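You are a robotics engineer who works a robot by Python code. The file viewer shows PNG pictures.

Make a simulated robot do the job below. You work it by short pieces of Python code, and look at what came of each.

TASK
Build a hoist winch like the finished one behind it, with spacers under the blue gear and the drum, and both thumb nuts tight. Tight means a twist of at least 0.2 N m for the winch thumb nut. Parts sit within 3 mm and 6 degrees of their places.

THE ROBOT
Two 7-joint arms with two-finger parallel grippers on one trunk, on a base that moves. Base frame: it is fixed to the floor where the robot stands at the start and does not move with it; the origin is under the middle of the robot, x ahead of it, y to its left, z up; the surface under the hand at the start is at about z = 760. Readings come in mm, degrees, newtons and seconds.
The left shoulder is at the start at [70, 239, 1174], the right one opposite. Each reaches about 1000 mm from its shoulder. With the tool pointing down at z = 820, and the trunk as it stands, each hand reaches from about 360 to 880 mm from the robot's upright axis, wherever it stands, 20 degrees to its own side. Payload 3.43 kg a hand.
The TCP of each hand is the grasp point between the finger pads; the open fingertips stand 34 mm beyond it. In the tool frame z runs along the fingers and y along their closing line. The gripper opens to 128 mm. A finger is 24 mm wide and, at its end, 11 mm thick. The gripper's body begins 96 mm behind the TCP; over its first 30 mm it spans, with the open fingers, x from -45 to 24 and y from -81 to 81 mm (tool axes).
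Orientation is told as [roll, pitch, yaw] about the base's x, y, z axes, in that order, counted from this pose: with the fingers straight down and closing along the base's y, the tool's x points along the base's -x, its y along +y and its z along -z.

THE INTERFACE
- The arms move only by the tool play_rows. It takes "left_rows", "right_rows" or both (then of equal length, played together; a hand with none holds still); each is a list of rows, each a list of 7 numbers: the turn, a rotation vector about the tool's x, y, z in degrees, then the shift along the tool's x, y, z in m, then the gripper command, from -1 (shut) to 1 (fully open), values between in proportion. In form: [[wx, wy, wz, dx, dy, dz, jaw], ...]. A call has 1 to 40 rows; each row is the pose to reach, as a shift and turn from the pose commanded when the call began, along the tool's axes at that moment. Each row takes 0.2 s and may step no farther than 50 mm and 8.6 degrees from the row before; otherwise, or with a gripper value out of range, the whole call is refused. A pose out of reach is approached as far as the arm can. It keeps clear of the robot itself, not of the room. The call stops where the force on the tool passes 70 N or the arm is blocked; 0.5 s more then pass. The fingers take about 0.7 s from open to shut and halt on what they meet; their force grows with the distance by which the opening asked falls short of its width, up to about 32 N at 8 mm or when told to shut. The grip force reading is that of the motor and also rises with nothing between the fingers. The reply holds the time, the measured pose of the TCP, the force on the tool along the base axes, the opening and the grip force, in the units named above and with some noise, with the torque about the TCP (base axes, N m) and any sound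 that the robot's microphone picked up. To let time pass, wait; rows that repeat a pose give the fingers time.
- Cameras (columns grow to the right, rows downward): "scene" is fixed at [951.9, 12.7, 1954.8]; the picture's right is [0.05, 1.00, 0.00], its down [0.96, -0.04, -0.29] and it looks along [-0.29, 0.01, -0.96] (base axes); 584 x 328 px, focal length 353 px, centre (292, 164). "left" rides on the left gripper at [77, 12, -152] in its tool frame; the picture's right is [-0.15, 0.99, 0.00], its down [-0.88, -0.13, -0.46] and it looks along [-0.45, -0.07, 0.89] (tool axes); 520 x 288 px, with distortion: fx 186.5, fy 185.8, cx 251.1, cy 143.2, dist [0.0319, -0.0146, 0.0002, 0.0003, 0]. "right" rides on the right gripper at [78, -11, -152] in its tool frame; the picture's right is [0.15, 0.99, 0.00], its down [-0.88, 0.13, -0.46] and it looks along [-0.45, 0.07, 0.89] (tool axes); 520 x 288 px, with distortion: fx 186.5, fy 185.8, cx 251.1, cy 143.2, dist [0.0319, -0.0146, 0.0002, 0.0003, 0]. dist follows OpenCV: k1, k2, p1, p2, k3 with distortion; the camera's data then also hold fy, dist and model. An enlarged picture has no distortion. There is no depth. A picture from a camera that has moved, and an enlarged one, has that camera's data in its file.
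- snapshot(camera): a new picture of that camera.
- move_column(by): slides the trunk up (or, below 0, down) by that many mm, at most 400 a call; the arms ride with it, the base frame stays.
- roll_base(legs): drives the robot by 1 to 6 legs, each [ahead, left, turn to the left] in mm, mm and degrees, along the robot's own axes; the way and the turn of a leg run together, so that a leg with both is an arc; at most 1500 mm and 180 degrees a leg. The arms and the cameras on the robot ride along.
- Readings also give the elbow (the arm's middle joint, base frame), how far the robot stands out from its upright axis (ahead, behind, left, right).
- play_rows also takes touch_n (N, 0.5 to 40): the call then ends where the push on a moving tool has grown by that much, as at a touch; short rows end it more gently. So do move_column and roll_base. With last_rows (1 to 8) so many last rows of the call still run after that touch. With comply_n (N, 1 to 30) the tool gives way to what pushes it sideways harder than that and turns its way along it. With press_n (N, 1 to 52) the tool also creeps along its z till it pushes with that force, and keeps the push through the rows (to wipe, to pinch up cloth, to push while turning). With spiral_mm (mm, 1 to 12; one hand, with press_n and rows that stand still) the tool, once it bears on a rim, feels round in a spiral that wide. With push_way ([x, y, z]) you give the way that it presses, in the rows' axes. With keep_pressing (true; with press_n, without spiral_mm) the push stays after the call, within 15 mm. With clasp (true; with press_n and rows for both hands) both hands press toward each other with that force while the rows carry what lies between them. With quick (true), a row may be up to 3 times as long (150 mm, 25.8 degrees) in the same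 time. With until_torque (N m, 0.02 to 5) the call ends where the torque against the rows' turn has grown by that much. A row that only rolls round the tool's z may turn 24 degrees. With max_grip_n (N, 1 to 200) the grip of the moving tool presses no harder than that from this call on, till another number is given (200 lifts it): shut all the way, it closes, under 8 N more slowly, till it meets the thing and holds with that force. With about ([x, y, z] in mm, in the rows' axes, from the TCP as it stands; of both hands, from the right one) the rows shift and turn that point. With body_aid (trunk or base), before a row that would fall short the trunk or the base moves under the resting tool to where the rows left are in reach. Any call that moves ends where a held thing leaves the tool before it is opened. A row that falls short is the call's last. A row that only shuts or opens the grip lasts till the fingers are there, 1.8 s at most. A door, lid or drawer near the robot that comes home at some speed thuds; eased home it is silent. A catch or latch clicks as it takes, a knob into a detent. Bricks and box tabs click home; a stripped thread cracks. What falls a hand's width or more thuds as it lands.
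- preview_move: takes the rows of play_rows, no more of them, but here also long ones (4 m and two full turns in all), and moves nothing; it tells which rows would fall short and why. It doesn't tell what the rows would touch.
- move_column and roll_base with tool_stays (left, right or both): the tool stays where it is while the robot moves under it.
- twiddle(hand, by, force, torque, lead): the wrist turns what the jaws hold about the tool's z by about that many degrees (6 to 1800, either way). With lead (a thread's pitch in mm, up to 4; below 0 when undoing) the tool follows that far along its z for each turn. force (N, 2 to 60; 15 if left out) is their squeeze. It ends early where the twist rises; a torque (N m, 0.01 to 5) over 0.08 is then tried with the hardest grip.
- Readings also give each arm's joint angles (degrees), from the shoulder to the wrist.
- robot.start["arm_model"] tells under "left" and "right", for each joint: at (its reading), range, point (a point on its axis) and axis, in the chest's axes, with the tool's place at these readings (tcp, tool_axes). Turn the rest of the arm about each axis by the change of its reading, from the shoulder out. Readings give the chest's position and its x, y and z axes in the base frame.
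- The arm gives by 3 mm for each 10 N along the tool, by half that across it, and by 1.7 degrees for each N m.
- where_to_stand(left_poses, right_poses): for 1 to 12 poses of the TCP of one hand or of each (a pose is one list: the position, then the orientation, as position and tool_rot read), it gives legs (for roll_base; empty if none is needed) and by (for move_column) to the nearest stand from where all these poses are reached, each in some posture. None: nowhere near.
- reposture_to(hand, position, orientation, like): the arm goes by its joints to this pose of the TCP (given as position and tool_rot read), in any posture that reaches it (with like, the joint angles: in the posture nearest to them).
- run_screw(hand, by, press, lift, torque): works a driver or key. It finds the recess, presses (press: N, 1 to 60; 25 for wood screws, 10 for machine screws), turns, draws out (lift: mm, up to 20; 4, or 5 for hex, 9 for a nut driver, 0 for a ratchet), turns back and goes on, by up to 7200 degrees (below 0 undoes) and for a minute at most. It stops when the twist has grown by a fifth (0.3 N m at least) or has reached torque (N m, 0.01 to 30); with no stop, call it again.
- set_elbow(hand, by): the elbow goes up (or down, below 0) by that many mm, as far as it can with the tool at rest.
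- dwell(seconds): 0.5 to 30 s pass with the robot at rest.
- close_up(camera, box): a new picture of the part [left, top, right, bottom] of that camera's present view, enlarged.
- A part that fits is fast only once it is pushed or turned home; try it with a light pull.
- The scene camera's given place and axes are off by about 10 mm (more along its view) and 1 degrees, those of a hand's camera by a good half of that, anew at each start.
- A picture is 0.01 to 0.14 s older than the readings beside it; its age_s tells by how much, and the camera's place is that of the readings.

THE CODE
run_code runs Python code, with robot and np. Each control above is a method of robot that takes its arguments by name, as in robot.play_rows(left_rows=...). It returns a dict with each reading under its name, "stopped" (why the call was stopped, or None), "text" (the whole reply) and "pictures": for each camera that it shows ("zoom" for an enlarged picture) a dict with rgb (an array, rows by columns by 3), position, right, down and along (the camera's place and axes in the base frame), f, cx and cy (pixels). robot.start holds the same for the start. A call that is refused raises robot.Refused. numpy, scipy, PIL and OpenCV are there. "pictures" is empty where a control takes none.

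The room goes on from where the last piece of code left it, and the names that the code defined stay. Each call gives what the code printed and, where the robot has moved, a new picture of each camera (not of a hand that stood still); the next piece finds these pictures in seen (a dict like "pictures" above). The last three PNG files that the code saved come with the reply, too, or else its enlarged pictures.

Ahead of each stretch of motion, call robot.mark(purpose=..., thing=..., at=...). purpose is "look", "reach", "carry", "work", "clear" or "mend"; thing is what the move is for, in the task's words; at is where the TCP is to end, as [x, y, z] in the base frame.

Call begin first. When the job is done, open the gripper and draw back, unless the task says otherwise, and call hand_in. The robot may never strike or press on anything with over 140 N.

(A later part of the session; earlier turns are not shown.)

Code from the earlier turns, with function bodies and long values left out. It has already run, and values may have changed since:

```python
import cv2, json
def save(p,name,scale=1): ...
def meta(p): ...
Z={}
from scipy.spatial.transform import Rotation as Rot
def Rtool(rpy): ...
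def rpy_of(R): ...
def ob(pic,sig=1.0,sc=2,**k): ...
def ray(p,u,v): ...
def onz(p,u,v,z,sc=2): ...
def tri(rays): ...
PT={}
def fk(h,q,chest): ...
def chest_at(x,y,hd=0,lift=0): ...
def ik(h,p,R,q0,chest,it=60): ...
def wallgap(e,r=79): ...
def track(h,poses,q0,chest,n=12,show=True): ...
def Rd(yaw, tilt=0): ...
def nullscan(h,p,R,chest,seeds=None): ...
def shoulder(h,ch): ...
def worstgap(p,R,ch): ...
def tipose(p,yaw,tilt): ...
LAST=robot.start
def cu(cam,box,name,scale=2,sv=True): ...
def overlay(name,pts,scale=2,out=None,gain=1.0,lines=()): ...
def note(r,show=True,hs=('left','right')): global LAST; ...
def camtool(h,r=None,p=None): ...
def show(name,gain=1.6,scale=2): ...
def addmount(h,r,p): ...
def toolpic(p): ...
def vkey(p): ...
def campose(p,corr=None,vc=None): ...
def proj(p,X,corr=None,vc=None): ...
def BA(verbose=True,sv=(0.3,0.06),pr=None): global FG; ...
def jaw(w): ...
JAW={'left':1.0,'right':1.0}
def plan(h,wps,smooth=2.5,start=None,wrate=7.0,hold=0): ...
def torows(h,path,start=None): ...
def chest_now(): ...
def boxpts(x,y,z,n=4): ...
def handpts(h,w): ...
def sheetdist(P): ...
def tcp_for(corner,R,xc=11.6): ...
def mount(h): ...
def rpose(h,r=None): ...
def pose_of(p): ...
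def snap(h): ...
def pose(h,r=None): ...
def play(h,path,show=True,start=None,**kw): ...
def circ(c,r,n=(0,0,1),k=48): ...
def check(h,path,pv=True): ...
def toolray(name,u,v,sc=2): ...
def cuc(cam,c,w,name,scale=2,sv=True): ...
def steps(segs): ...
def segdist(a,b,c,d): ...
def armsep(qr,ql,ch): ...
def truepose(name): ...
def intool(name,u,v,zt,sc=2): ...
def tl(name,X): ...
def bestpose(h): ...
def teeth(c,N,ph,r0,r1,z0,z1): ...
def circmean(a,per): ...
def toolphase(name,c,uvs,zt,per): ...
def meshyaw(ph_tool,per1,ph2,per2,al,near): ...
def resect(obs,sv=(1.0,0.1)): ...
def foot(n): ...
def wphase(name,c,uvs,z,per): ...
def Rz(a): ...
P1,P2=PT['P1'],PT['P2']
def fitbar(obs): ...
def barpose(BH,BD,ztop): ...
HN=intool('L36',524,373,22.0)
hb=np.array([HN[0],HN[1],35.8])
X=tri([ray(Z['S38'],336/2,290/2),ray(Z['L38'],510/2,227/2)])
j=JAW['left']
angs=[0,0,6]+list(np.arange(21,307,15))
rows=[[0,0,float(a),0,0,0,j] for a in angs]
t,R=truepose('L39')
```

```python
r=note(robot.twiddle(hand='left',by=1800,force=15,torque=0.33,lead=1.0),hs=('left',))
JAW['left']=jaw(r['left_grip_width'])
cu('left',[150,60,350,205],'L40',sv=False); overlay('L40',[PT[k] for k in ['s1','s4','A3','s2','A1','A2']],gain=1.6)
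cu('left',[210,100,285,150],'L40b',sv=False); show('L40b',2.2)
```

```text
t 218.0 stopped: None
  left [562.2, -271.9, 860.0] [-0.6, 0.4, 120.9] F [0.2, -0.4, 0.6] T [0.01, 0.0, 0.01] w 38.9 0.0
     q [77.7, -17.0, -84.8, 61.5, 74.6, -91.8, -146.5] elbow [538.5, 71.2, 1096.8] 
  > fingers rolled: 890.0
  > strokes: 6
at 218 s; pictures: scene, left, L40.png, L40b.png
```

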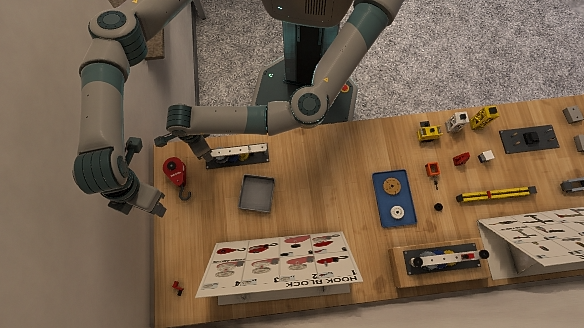

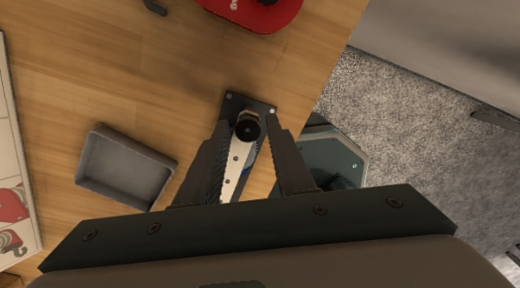

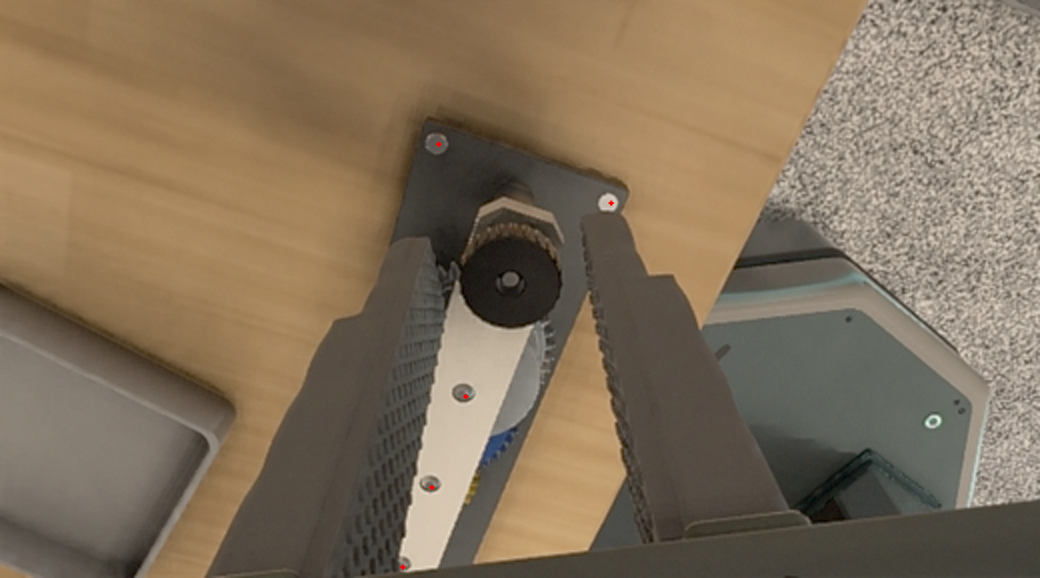

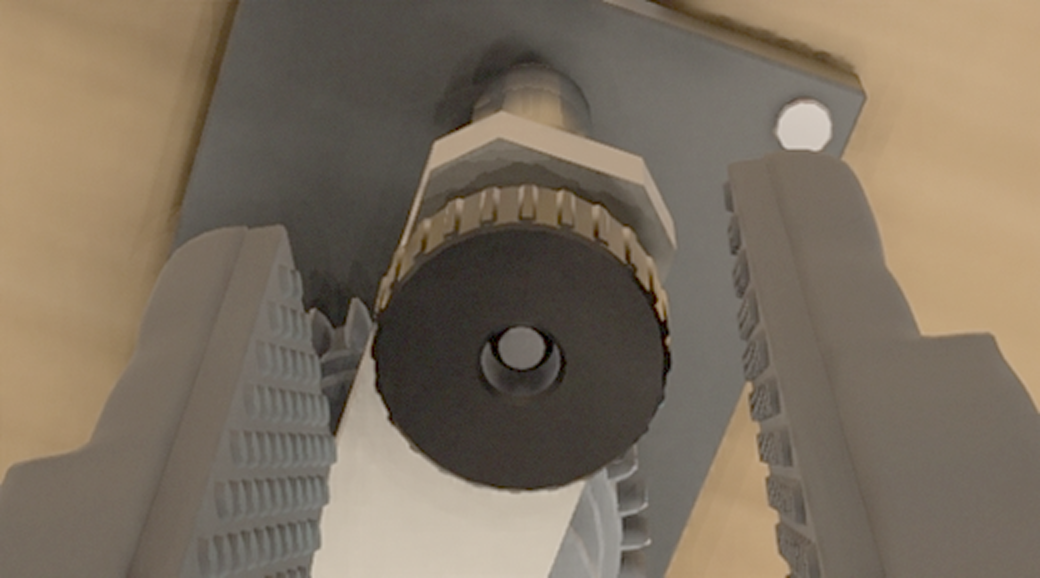

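```python
print(LAST['text']); print([k for k in LAST.keys()])
resect([('L40',PT['s1'],608,202,1),('L40',PT['s4'],436,143,1),('L40',PT['A1'],464,393,1.5),('L40',PT['A2'],430,484,1.5)])
t,R=truepose('L40'); print(t,rpy_of(R),'tool axis',t+R@[0,0,28]-P1)
def height_on_axis(name,u,v,c):
    o,d=ray(Z[name],u/2,v/2); s=((np.array(c)-o)[:2]@d[:2])/(d[:2]@d[:2]); X=o+d*s; return X[2],np.linalg.norm((X-c)[:2])
print('nut top',height_on_axis('L40b',522,363,P1),'stud top',height_on_axis('L40b',521,348,P1))
print('before: nut top',height_on_axis('L39b',524,373,P1),'stud',height_on_axis('L39b',524,346,P1))
```

```text
time: 218.0
left_position: [562.2, -271.9, 860.0]
left_tool_rot: [-0.6, 0.4, 120.9]
left_ft_force: [0.2, -0.4, 0.6]
left_mean force: [0.28, 0.38, -0.21]
left_ft_torque: [0.01, 0.0, 0.01]
left_grip_width: 38.9
left_gripper_force: 0.0
left_joint angles: [77.7, -17.0, -84.8, 61.5, 74.6, -91.8, -146.5]
left_elbow: [538.5, 71.2, 1096.8]
right_position: [789.0, -329.9, 1124.0]
right_tool_rot: [0.3, -5.1, -25.0]
right_ft_force: [0.2, -0.1, -0.1]
right_mean force: [0.05, -0.01, 0.2]
right_ft_torque: [0.0, 0.04, -0.02]
right_grip_width: 35.1
right_gripper_force: 0.0
right_joint angles: [105.9, 19.0, -93.4, 44.4, 96.4, -97.3, 35.3]
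right_elbow: [432.4, -351.4, 1290.9]
trunk travel left (down, up): [-660.0, 280.0]
robot x, y, heading: [68.1, 110.8, -15.1]
stands out: [845.0, 299.0, 312.0, 422.0]
chest position: [75.8, 105.7, 1176.6]
chest axes: [[0.966, -0.2585, -0.0051], [0.2585, 0.966, 0.0016], [0.0045, -0.0029, 1.0]]
fingers rolled: 890.0
strokes: 6
['stopped', 'text', 'time', 'left_position', 'left_tool_rot', 'left_ft_force', 'left_mean force', 'left_ft_torque', 'left_grip_width', 'left_gripper_force', 'left_joint angles', 'left_elbow', 'right_position', 'right_tool_rot', 'right_ft_force', 'right_mean force', 'right_ft_torque', 'right_grip_width', 'right_gripper_force', 'right_joint angles', 'right_elbow', 'trunk travel left (down, up)', 'robot x, y, heading', 'stands out', 'chest position', 'chest axes', 'fingers rolled', 'strokes', 'pictures']
resect [ 0.7   0.63 -1.06 -0.02  0.04  0.02] max res 0.7115604082018951
[ 560.3  -271.05  859.57] [ -0.54   0.35 120.87] tool axis [-0.51  0.36 -3.43]
nut top (np.float64(838.1788681148441), np.float64(0.36042651216268995)) stud top (np.float64(834.8573555763312), np.float64(0.21210646429632377))
before: nut top (np.float64(840.9691810371687), np.float64(0.3203929617538232)) stud (np.float64(834.9907848584984), np.float64(0.2675664083217626))
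at 218 s; pictures: none, as the robot has not moved
```

```python
r=note(robot.twiddle(hand='left',by=720,force=15,torque=0.33,lead=1.0),hs=('left',))
JAW['left']=jaw(r['left_grip_width'])
cu('left',[130,40,370,205],'L41',sv=False); overlay('L41',[PT[k] for k in ['s1','s4','A3','s2','A1','A2']],gain=1.6)
cu('left',[210,100,285,150],'L41b',sv=False); show('L41b',2.2)
```

```text
t 257.3 stopped: it turns too hard, or the strokes slip, at about 0.26 N m
  left [560.1, -272.5, 858.1] [-0.3, 0.2, -166.1] F [0.6, -0.1, -0.2] T [0.02, -0.01, 0.0] w 39.5 0.1
     q [77.7, -17.3, -84.5, 60.6, 74.9, -92.2, -74.0] elbow [537.7, 68.5, 1094.6] 
  > fingers rolled: 259.0
  > strokes: 4
  > stopped: it turns too hard, or the strokes slip, at about 0.26 N m
at 257 s; pictures: scene, left, L41.png, L41b.png
```

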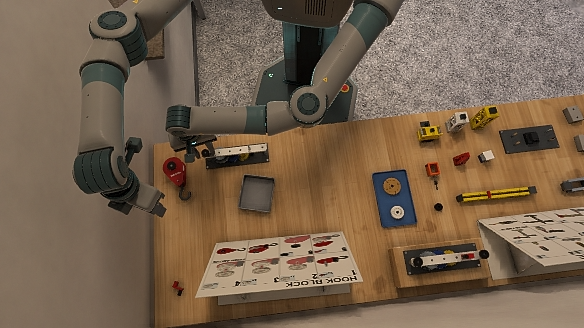

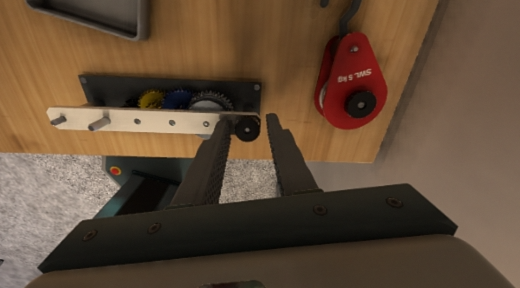

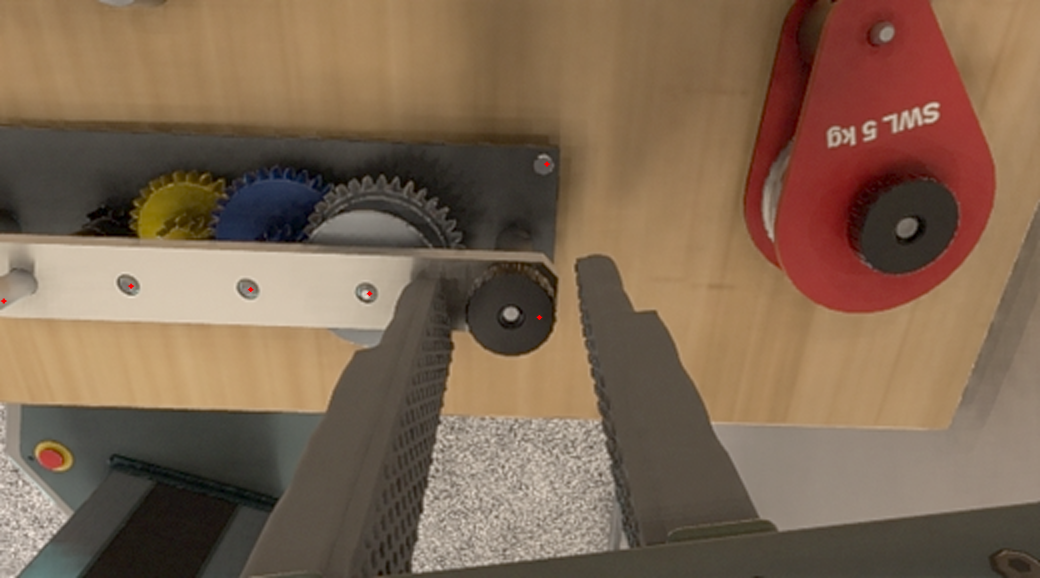

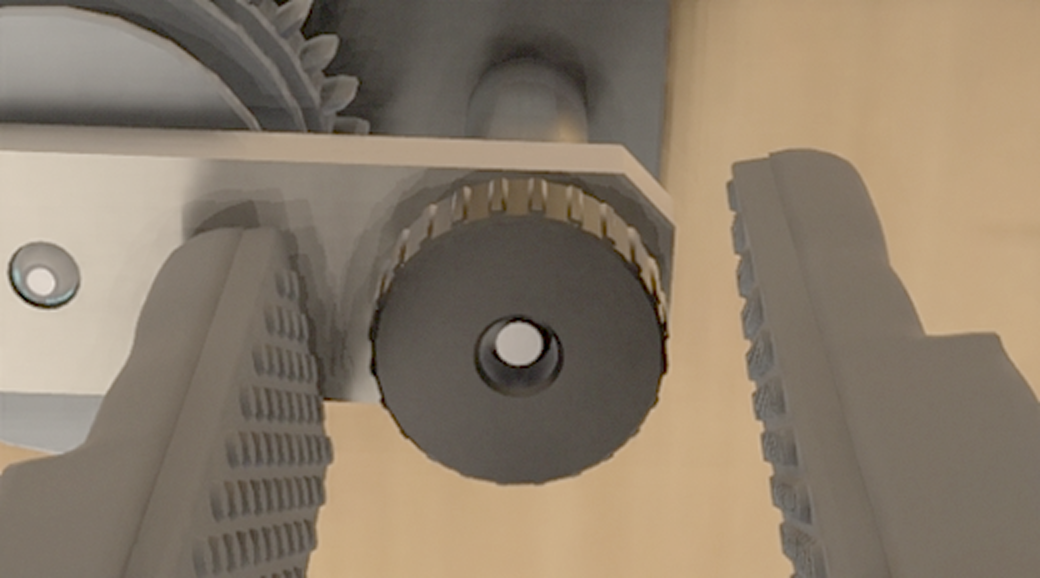

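```python
resect([('L41',PT['s4'],543,164,1),('L41',PT['A1'],366,293,1.5),('L41',PT['A2'],246,289,1.5),('L41',PT['A3'],127,285,1.5),('L41b',P1,519,343,2)])
t,R=truepose('L41'); print(t,rpy_of(R),'tool axis',t+R@[0,0,26]-P1,'nut top',height_on_axis('L41b',519,356,P1))
rows=[[0,0,0,0,0,0,-1.0]]*2+[[0,0,float(a),0,0,0,-1.0] for a in np.arange(1.5,15.1,1.5)]+[[0,0,15.0,0,0,0,-1.0]]*3
r=note(robot.play_rows(left_rows=rows,until_torque=0.34),hs=('left',)); JAW['left']=-1.0
cu('left',[210,100,285,150],'L42b',sv=False); show('L42b',2.2)
```

```text
resect [ 0.84 -0.23  0.33 -0.02  0.07 -0.05] max res 1.2873320974070168
[ 559.43 -272.04  858.6 ] [  -0.13    0.17 -166.2 ] tool axis [-1.63 -0.54 -2.39] nut top (np.float64(838.2914508905628), np.float64(0.11348443264637931))
t 262.3 stopped: None
  left [560.3, -272.0, 858.3] [-0.1, 0.2, 179.0] F [-0.2, 1.4, 0.1] T [0.14, 0.0, 0.13] w 24.7 31.9
     q [78.1, -17.1, -85.0, 60.9, 75.5, -91.8, -88.7] elbow [538.4, 67.2, 1097.2] 
  > left joints allow a turn about the tool's z of: [80.0, -270.0]
at 262 s; pictures: scene, left, L42b.png
```

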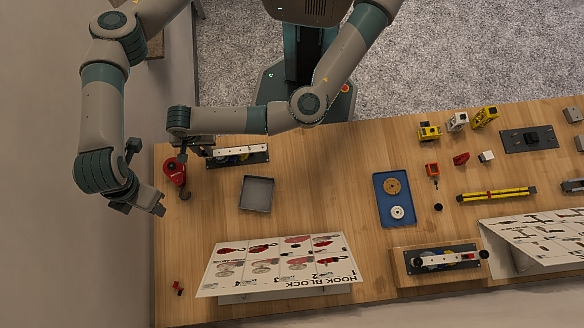

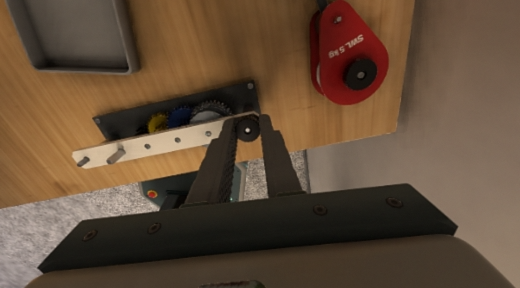

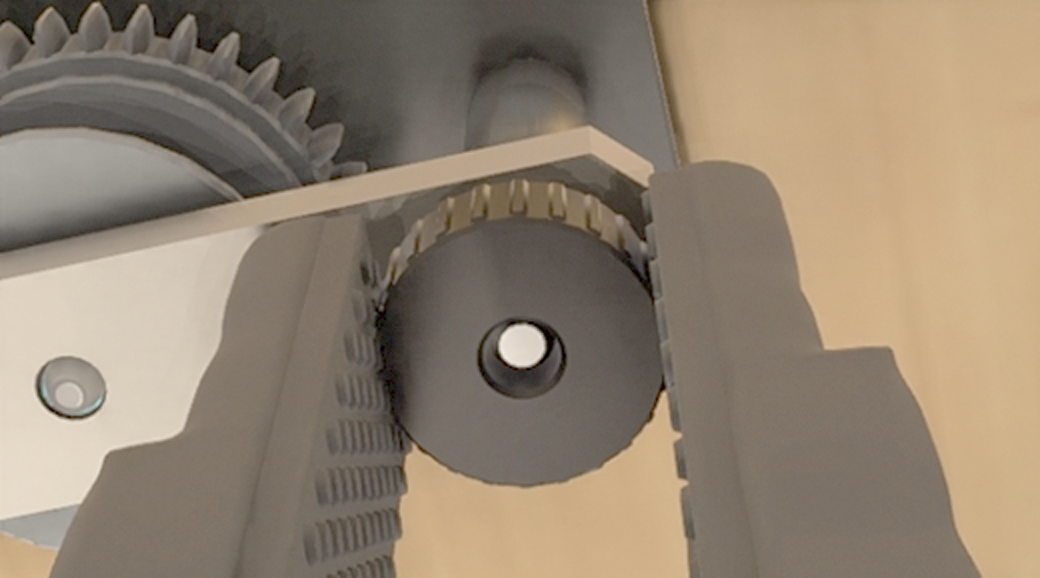

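```python
print(LAST.get('left_mean force'))
rows=[[0,0,float(a),0,0,0,-1.0] for a in np.arange(2.5,40.1,2.5)]
r=note(robot.play_rows(left_rows=rows,until_torque=0.15),hs=('left',))
cu('left',[210,100,285,150],'L43b',sv=False); show('L43b',2.2)
```

```text
[-0.21, 1.41, -0.13]
t 263.3 stopped: stopped in row 3 (left hand): the torque grew by the amount asked; the commanded pose is now the measured one
  left [560.4, -272.0, 858.3] [-0.3, 0.1, 176.8] F [0.2, 2.0, 2.3] T [-0.03, -0.02, -0.23] w 24.7 31.9
     q [78.0, -17.3, -84.9, 60.5, 75.5, -91.9, -91.0] elbow [535.3, 66.9, 1097.7] 
  > left joints allow a turn about the tool's z of: [80.0, -270.0]
  > stopped in row 3 (left hand): the torque grew by the amount asked; the commanded pose is now the measured one
at 263 s; pictures: scene, L43b.png
```

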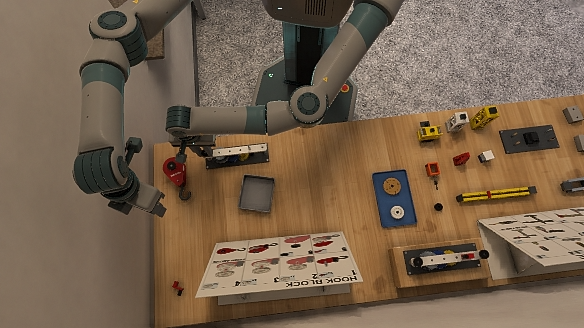

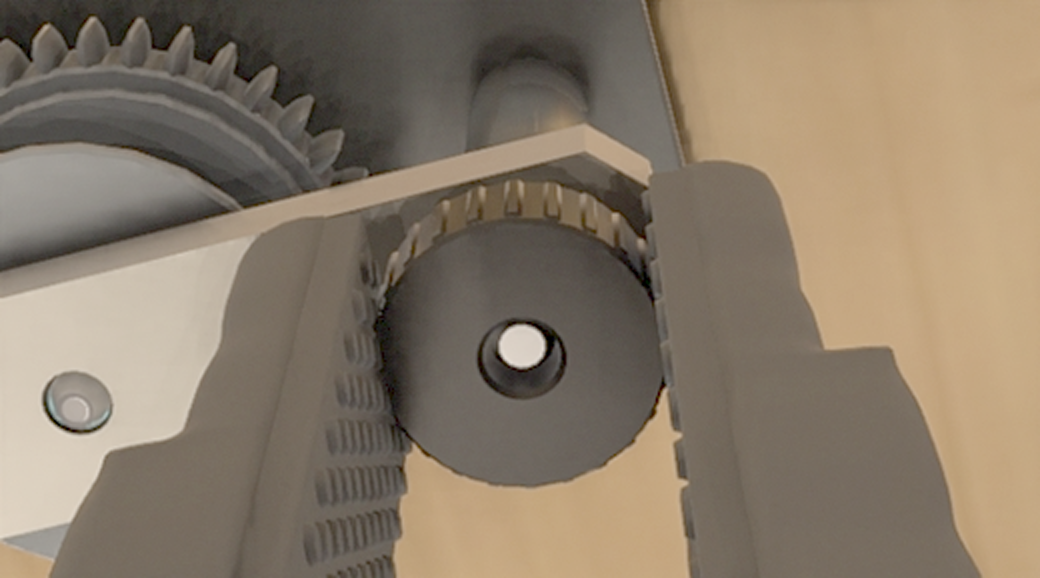

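```python
rows=[[0,0,float(a),0,0,0,-1.0] for a in np.arange(2,20.1,2)]
r=note(robot.play_rows(left_rows=rows,until_torque=0.65),hs=('left',))
cu('left',[210,100,285,150],'L44b',sv=False); show('L44b',2.2)
def ribphase(name,cu_,cv_,zt=23.0):
    c=intool(name,cu_,cv_,zt); p=toolpic(Z[name]); g=Z[name]['rgb'].astype(float).mean(2)
    a=np.radians(np.arange(-40,40,0.25)); prof=0
    for dz in (2.5,4,5.5):
        uv=proj(p,np.c_[c[0]+13*np.cos(a),c[1]+13*np.sin(a),np.full(len(a),zt+dz)])
        prof=prof+cv2.remap(g.astype(np.float32),(uv[:,0]-.5).astype(np.float32)[None],(uv[:,1]-.5).astype(np.float32)[None],cv2.INTER_LINEAR)[0]
    prof=np.abs(np.gradient(prof)); prof=(prof-prof.mean())*np.hanning(len(a))
    return np.degrees(np.angle((prof*np.exp(24j*a)).sum()))/24
for n,uv,yaw in [('L41b',(519,356),193.85),('L42b',(522,357),179.0),('L43b',(522,357),176.8),('L44b',(522,357),LAST['left_tool_rot'][2])]:
    ph=ribphase(n,*uv); print(n,round(ph,2),'world',round((yaw-ph)%15,2))
```

```text
t 266.6 stopped: None
  left [560.9, -271.0, 860.4] [-0.2, -0.2, 157.5] F [0.1, 2.7, -0.7] T [-0.03, -0.05, 0.24] w 24.8 32.2
     q [78.5, -17.3, -85.6, 60.4, 76.4, -91.6, -110.3] elbow [535.4, 68.2, 1100.2] 
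  > left joints allow a turn about the tool's z of: [60.0, -290.0]
L41b 0.79 world 13.06
L42b -7.19 world 6.19
L43b 5.98 world 5.82
L44b 2.53 world 4.97
at 267 s; pictures: scene, left, L44b.png
```

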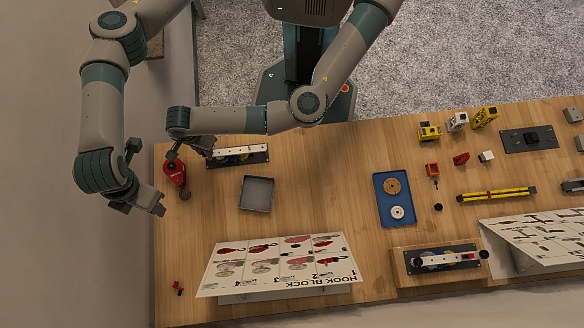

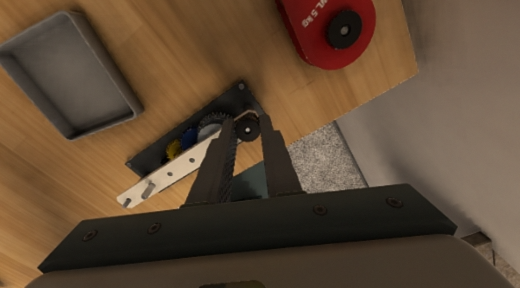

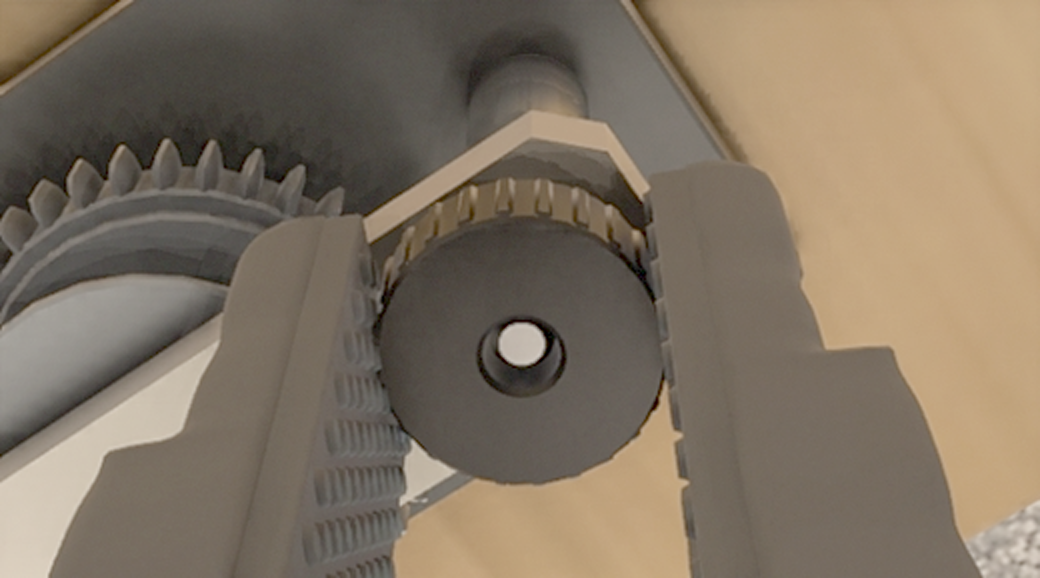

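```python
t,R=bestpose('left'); N2=PT['nut2']; print(N2); Rg=Rd(-15); G=np.array([N2[0],N2[1],802.0]); y0=-202.5
rel=[(t,R,jaw(32)),(t+[0,0,1.5],R,jaw(38))]; JAW['left']=jaw(38)
p1=rel+plan('left',[(t+[0,0,42],R,40,20),(t*0.5+G*0.5+[-20,0,85],Rd(-112),44,44),([G[0]-12,G[1]-45,890],Rd(-22),44,44),([G[0],G[1],840],Rg,44,30),(G+[0,0,8],Rg,44,16),(G,Rg,42,7)],start=(t+[0,0,1.5],R),hold=1,wrate=8.2)
check('left',p1); print([np.round(p) for p,_,_ in p1[::3]])
```

```text
[780.2  500.86 775.04]
35 rows {'wall': 142.73, 'sheet': 177.15, 'lowz': 898.0, 'elb': 485.35, 'worst': 1000000000.0, 'err': 0.0} [ 59.  66. -66.  82.  79. -83.  14.] [ 474.  637. 1084.]
left hand would fall short: row 28, 29, 30, 31, 32, 33, 34, 35 (row 28: joint 7 at its end (1 is at the shoulder); short by 15.0 mm and 169.0 degrees; another posture of the arm reaches the last pose; with body_aid the robot looks for a place from which the rows are in reach)
[array([ 561., -270.,  860.]), array([ 561., -270.,  877.]), array([ 575., -211.,  904.]), array([ 599., -106.,  908.]), array([623.,  -2., 912.]), array([648., 101., 915.]), array([678., 196., 910.]), array([710., 289., 903.]), array([742., 381., 896.]), array([771., 466., 875.]), array([780., 501., 820.]), array([780., 501., 802.])]
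at 267 s; pictures: scene
```

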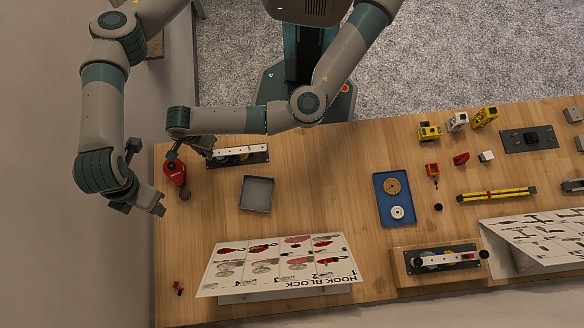

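```python
def torows(h,path,start=None):
    p0,R0_=start or pose(h); rows=[]; prev=np.zeros(3)
    for p,R,j in path:
        v=np.degrees(Rot.from_matrix(R0_.T@R).as_rotvec()); n=np.linalg.norm(v)
        if n>1e-6:
            w=v*(n-360)/n
            if np.linalg.norm(w-prev)<np.linalg.norm(v-prev): v=w
        prev=v; rows.append([*v.tolist(),*(R0_.T@(p-p0)/1000).tolist(),float(np.clip(j,-1,1))])
    return rows
pv=robot.preview_move(left_rows=torows('left',p1,(t,R)))['text']; print(pv)
if 'every row' in pv:
    robot.mark(purpose='reach',thing='thumb nut',at=[float(G[0]),float(G[1]),796.5])
    r=play('left',p1,start=(t,R))
    cu('left',[210,100,285,150],'L45',sv=False); overlay('L45',[N2],gain=2.0)
    cu('scene',[195,135,285,180],'S45',sv=False); show('S45',1.3)
```

```text
every row is in reach
t 274.4 stopped: None
  left [784.7, 499.0, 800.7] [-0.1, -0.1, -15.5] F [-0.7, 0.0, -0.2] T [0.02, -0.02, -0.01] w 43.4 0.0
     q [64.3, 66.0, -73.8, 82.3, 80.7, -81.0, 15.1] elbow [476.9, 639.9, 1100.8] 
  > left joints allow a turn about the tool's z of: [180.0, -160.0]
  by camera [784.03 497.03 799.5 ] [ -0.06  -0.06 -15.56] aim [780.2  500.86 802.  ] [  0.   0. -15.]
at 274 s; pictures: scene, left, L45.png, S45.png
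```

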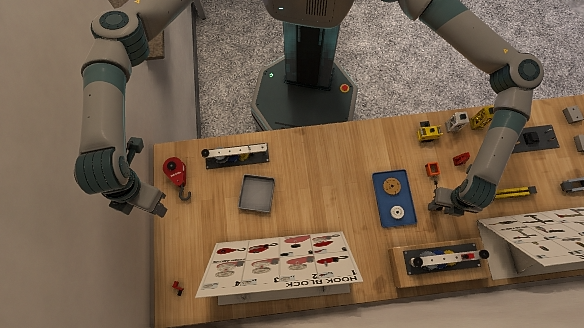

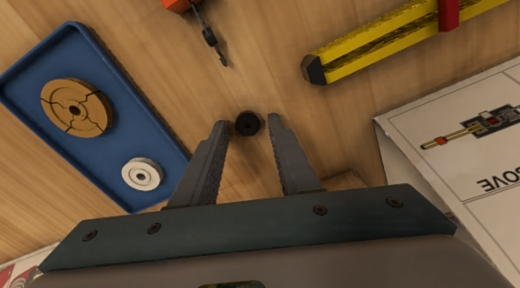

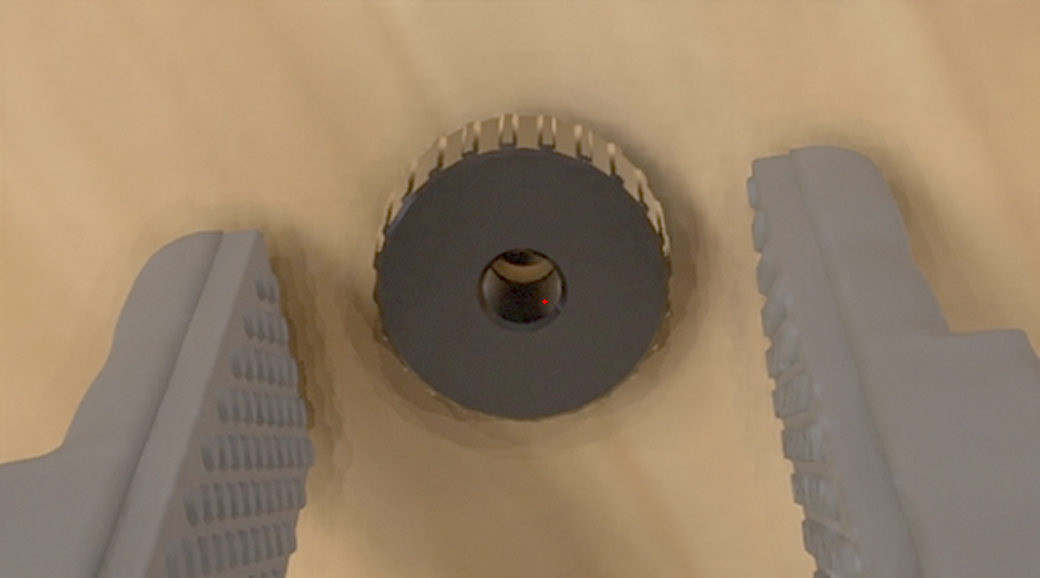

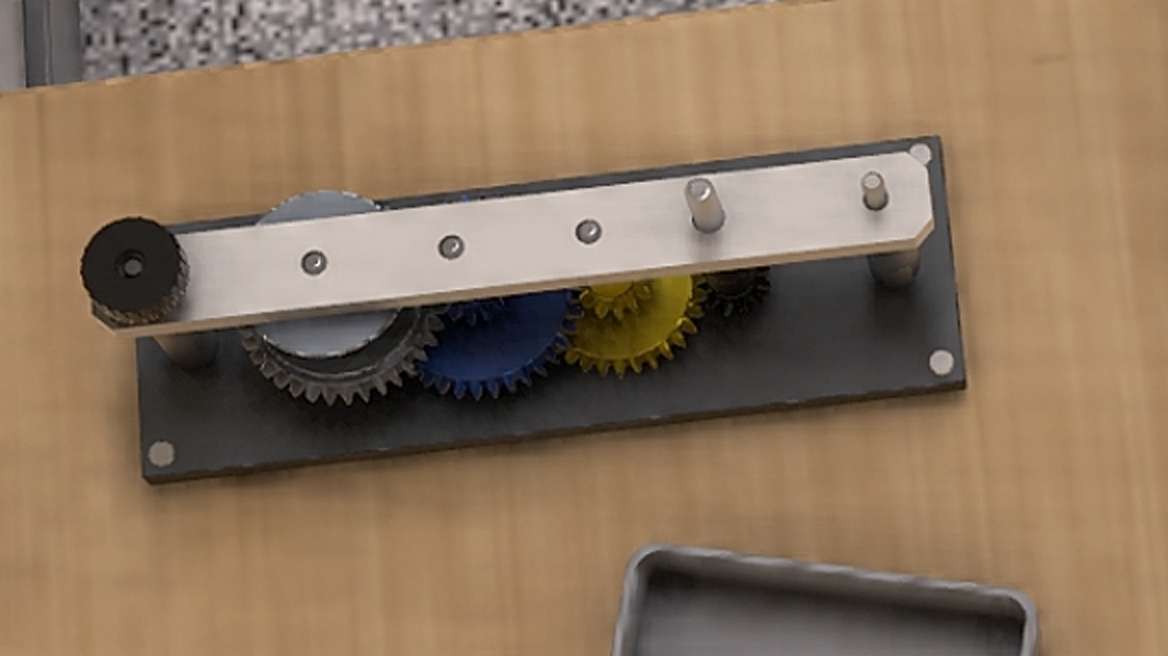

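```python
for zt in (24,25.6):
    q=intool('L45',522,289,zt); print(q,[np.linalg.norm(intool('L45',*uv,zt)-q) for uv in [(374,288),(670,286)]])
q=intool('L45',522,289,25.3)
t,R=bestpose('left'); G2=t+R@[q[0]*0.85,q[1]*0.8,0]-[0,0,2.3]; Rg=Rd(-15.3)
r=play('left',[((t+G2)/2,Rg,jaw(40)),(G2,Rg,jaw(37)),(G2,Rg,jaw(34)),(G2,Rg,jaw(32)),(G2,Rg,jaw(8)),(G2,Rg,jaw(8))],start=(t,R))
cu('left',[210,100,285,150],'L46',sv=False); show('L46',2.2)
```

```text
[ 6.42  0.91 24.  ] [np.float64(12.981234512371715), np.float64(12.996348423676828)]
[ 5.78  0.81 25.6 ] [np.float64(13.099155941372452), np.float64(13.114407147325247)]
t 276.2 stopped: None
  left [781.0, 500.3, 798.8] [-0.1, 0.1, -15.0] F [0.7, 0.6, 0.4] T [0.02, 0.0, 0.01] w 24.4 32.1
     q [63.8, 66.5, -73.7, 82.8, 80.9, -80.8, 15.6] elbow [475.3, 640.2, 1095.6] 
  > left joints allow a turn about the tool's z of: [180.0, -150.0]
  by camera [781.17 500.31 797.43] [ -0.15   0.15 -14.95] aim [779.71 499.99 797.79] [  0.    0.  -15.3]
at 276 s; pictures: scene, left, L46.png
```

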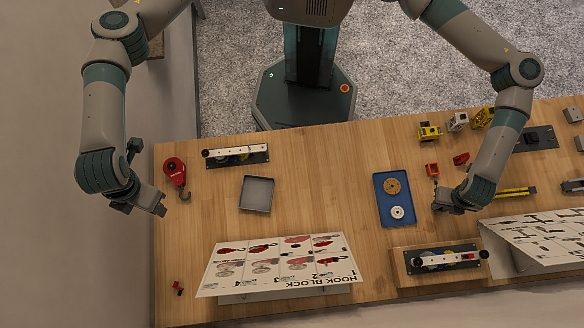

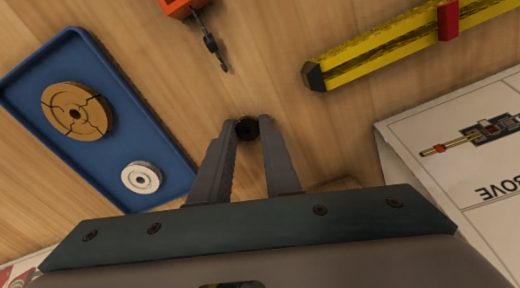

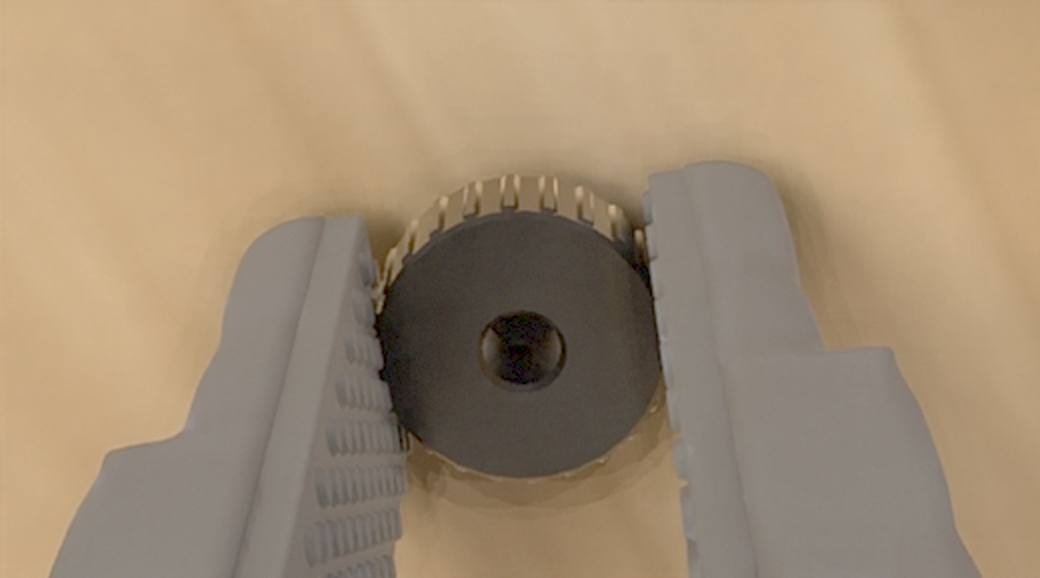

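```python
HN=intool('L46',522,351,23.6); print(HN)
P2=PT['P2']; hb=np.array([HN[0],HN[1],37.4]); Rp=Rd(42); T=P2+[0,0,5]-Rp@hb
t,R=bestpose('left')
path=plan('left',[(t+[0,0,25],R,None,16),(t+[-25,-50,100],Rd(-8),None,38),(T+[25,55,24],Rd(38),None,45),(T+[0,0,14],Rp,None,22),(T,Rp,None,7)],start=(t,R),hold=1)
check('left',path,pv=False)
robot.mark(purpose='carry',thing='thumb nut',at=[float(T[0]),float(T[1]),870.0])
r=play('left',path,start=(t,R))
cu('left',[150,60,370,205],'L47',sv=False); overlay('L47',[PT[k] for k in ['s1','s4','A1','A2','A3','P2','s2','s3']],gain=1.6)
cuc('scene',(256,149),50,'S47',sv=False); overlay('S47',[P2+[0,0,19]],gain=1.6)
```

```text
[ 0.73  0.05 23.6 ]
24 rows {'wall': 337.59, 'sheet': 201.21, 'lowz': 897.32, 'elb': 662.75, 'worst': 1000000000.0, 'err': 0.0} [  72.    9.  -78.  102.   74. -103.  147.] [ 604.  248. 1049.]
t 281.8 stopped: None
  left [546.3, -80.5, 874.9] [0.0, -0.2, 42.0] F [1.1, 0.5, -1.0] T [0.01, 0.01, 0.01] w 24.4 31.7
     q [74.3, 9.1, -80.9, 103.6, 75.9, -99.7, 148.9] elbow [608.3, 249.2, 1067.2] 
  > left joints allow a turn about the tool's z of: [320.0, -30.0]
  by camera [547.16 -79.69 874.4 ] [-0.02 -0.07 41.98] aim [549.77 -79.51 877.22] [ 0.  0. 42.]
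at 282 s; pictures: scene, left, L47.png, S47.png
```

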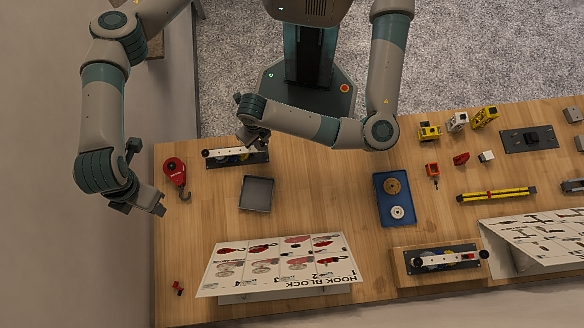

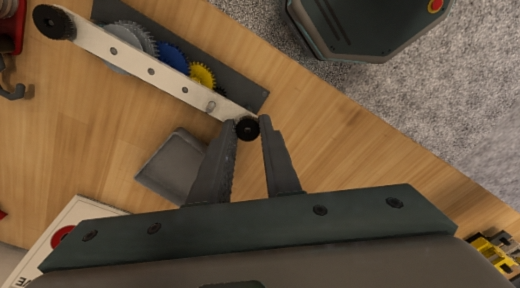

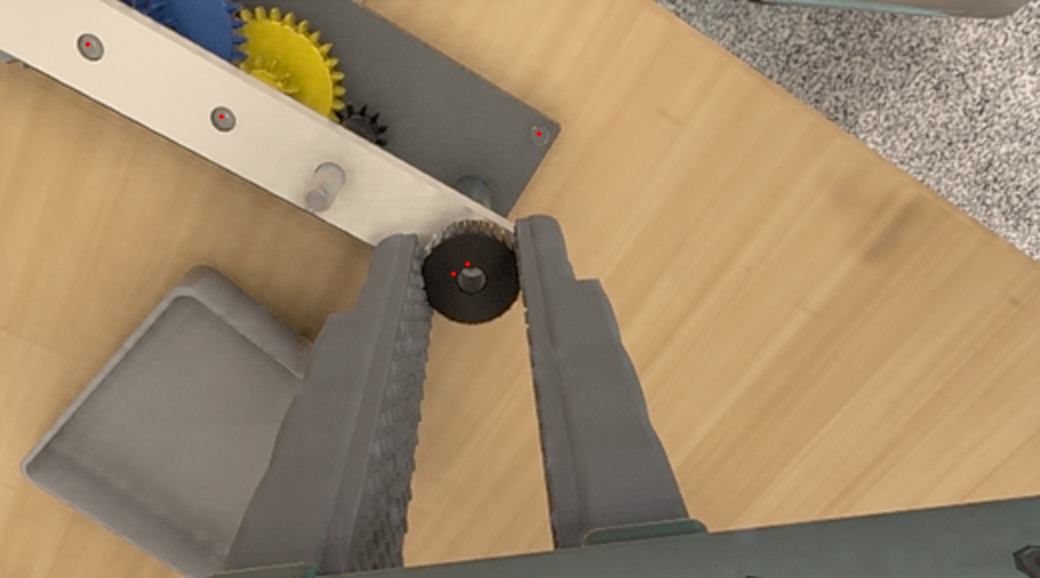

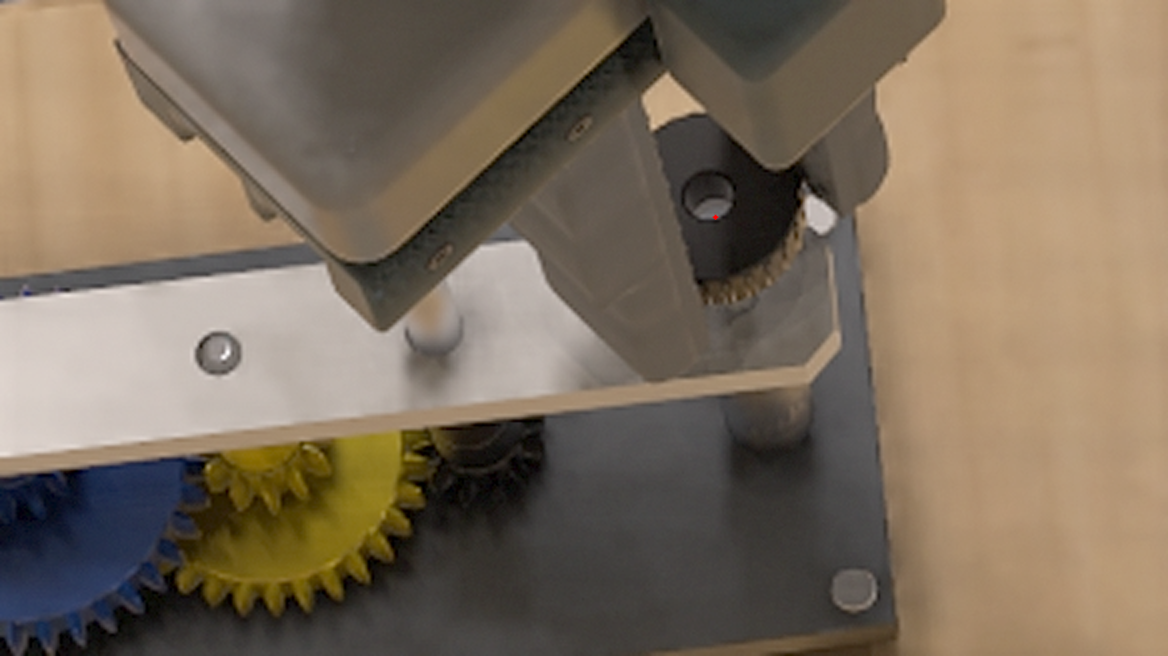

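```python
resect([('L47',PT['s2'],540,135,1.5),('L47',PT['A3'],222,119,1.5),('L47',PT['A2'],89,47,1.5)])
t,R=truepose('L47'); print(t,rpy_of(R),'bottom',t+R@hb-P2,'top',t+R@HN-P2)
X=tri([ray(Z['S47'],708/2,196/2),ray(Z['L47'],471/2,280/2)]); print(X-P2,R.T@(X-t))
```

```text
resect [-0.14 -0.47 -0.09  0.01 -0.02  0.02] max res 0.3975751862872793
[546.86 -80.13 874.26] [-0.03 -0.06 41.96] bottom [-2.86 -0.6   2.04] top [-2.88 -0.61 15.84]
[-3.59 -1.15 18.02] [ 1.62  0.12 21.42]
at 282 s; pictures: none, as the robot has not moved
```

```python
T=t+[2.7,0.6,0]
path=[((T+t)/2+[0,0,0.3],R,JAW['left']),(T,R,JAW['left'])]+[(T-[0,0,z],R,JAW['left']) for z in steps([(13,0.8)])]
r=play('left',path,start=(t,R),touch_n=3)
cu('left',[150,60,370,205],'L48',sv=False); overlay('L48',[PT[k] for k in ['A2','A3','P2','s2']],gain=1.6)
cuc('scene',(256,149),50,'S48',sv=False); show('S48',1.6)
```

```text
t 285.8 stopped: stopped in row 18 (left hand): the force on the tool changed by as much as was asked; the commanded pose now lies on the row's line, as far along as the tool got
  left [551.1, -80.1, 863.9] [0.0, -0.1, 42.0] F [0.7, -1.5, -0.5] T [0.0, -0.02, 0.03] w 24.4 31.9
     q [73.5, 9.5, -81.5, 103.0, 74.8, -98.9, 148.0] elbow [607.7, 255.2, 1060.8] 
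  > left joints allow a turn about the tool's z of: [320.0, -30.0]
  > stopped in row 18 (left hand): the force on the tool changed by as much as was asked; the commanded pose now lies on the row's line, as far along as the tool got
  by camera [550.89 -78.44 864.1 ] [-0.05 -0.07 41.99] aim [549.56 -79.53 861.26] [-0.03 -0.06 41.96]
at 286 s; pictures: scene, left, L48.png, S48.png
```

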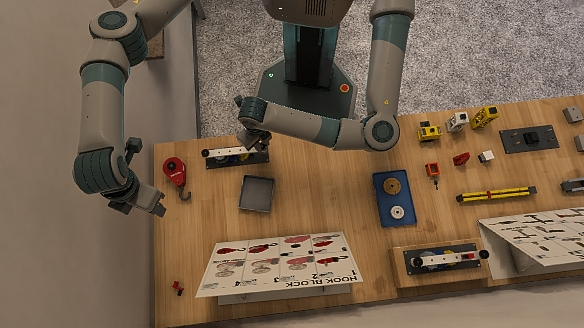

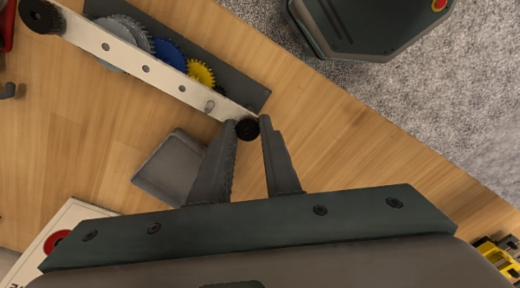

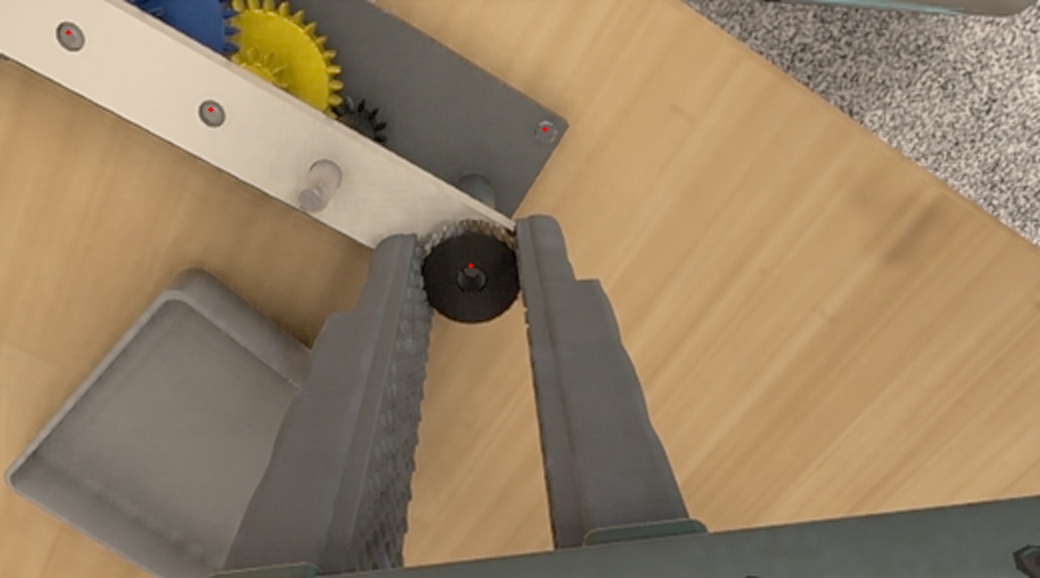

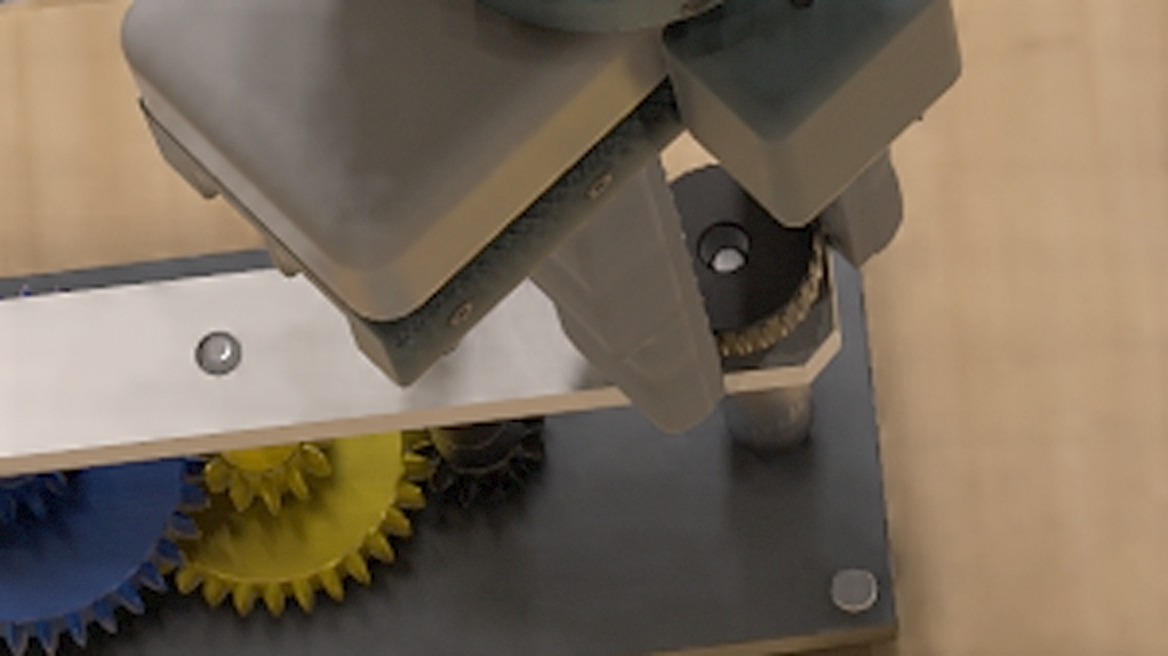

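```python
robot.mark(purpose='work',thing='thumb nut',at=[float(P2[0]),float(P2[1]),861.0])
j=JAW['left']
angs=[0,6]+list(np.arange(21,307,15))
rows=[[0,0,float(a),0,0,0,j] for a in angs]
try:
    r=robot.play_rows(left_rows=rows,press_n=4,until_torque=0.15,about=[1.0,0,0])
except robot.Refused as e:
    print('refused',e)
    rows=[[0,0,float(a),0,0,0,j] for a in [0]+list(np.arange(8.3,307,8.3))]
    r=robot.play_rows(left_rows=rows,press_n=4,until_torque=0.15,about=[1.0,0,0])
note(r,hs=('left',))
cu('left',[150,20,350,165],'L49',sv=False); overlay('L49',[PT[k] for k in ['s2','s3','A3','A2','P2']],gain=1.6)
cu('left',[210,100,285,150],'L49b',sv=False); show('L49b',2.2)
```

```text
t 290.8 stopped: None
  left [549.1, -79.0, 864.9] [0.0, 0.3, 95.8] F [1.8, -2.7, 1.7] T [-0.04, -0.02, 0.02] w 24.4 31.7
     q [85.0, 9.9, -95.5, 103.2, 83.2, -84.7, -155.3] elbow [622.2, 252.6, 1134.4] 
  > left joints allow a turn about the tool's z of: [10.0, -330.0]
at 291 s; pictures: scene, left, L49.png, L49b.png
```

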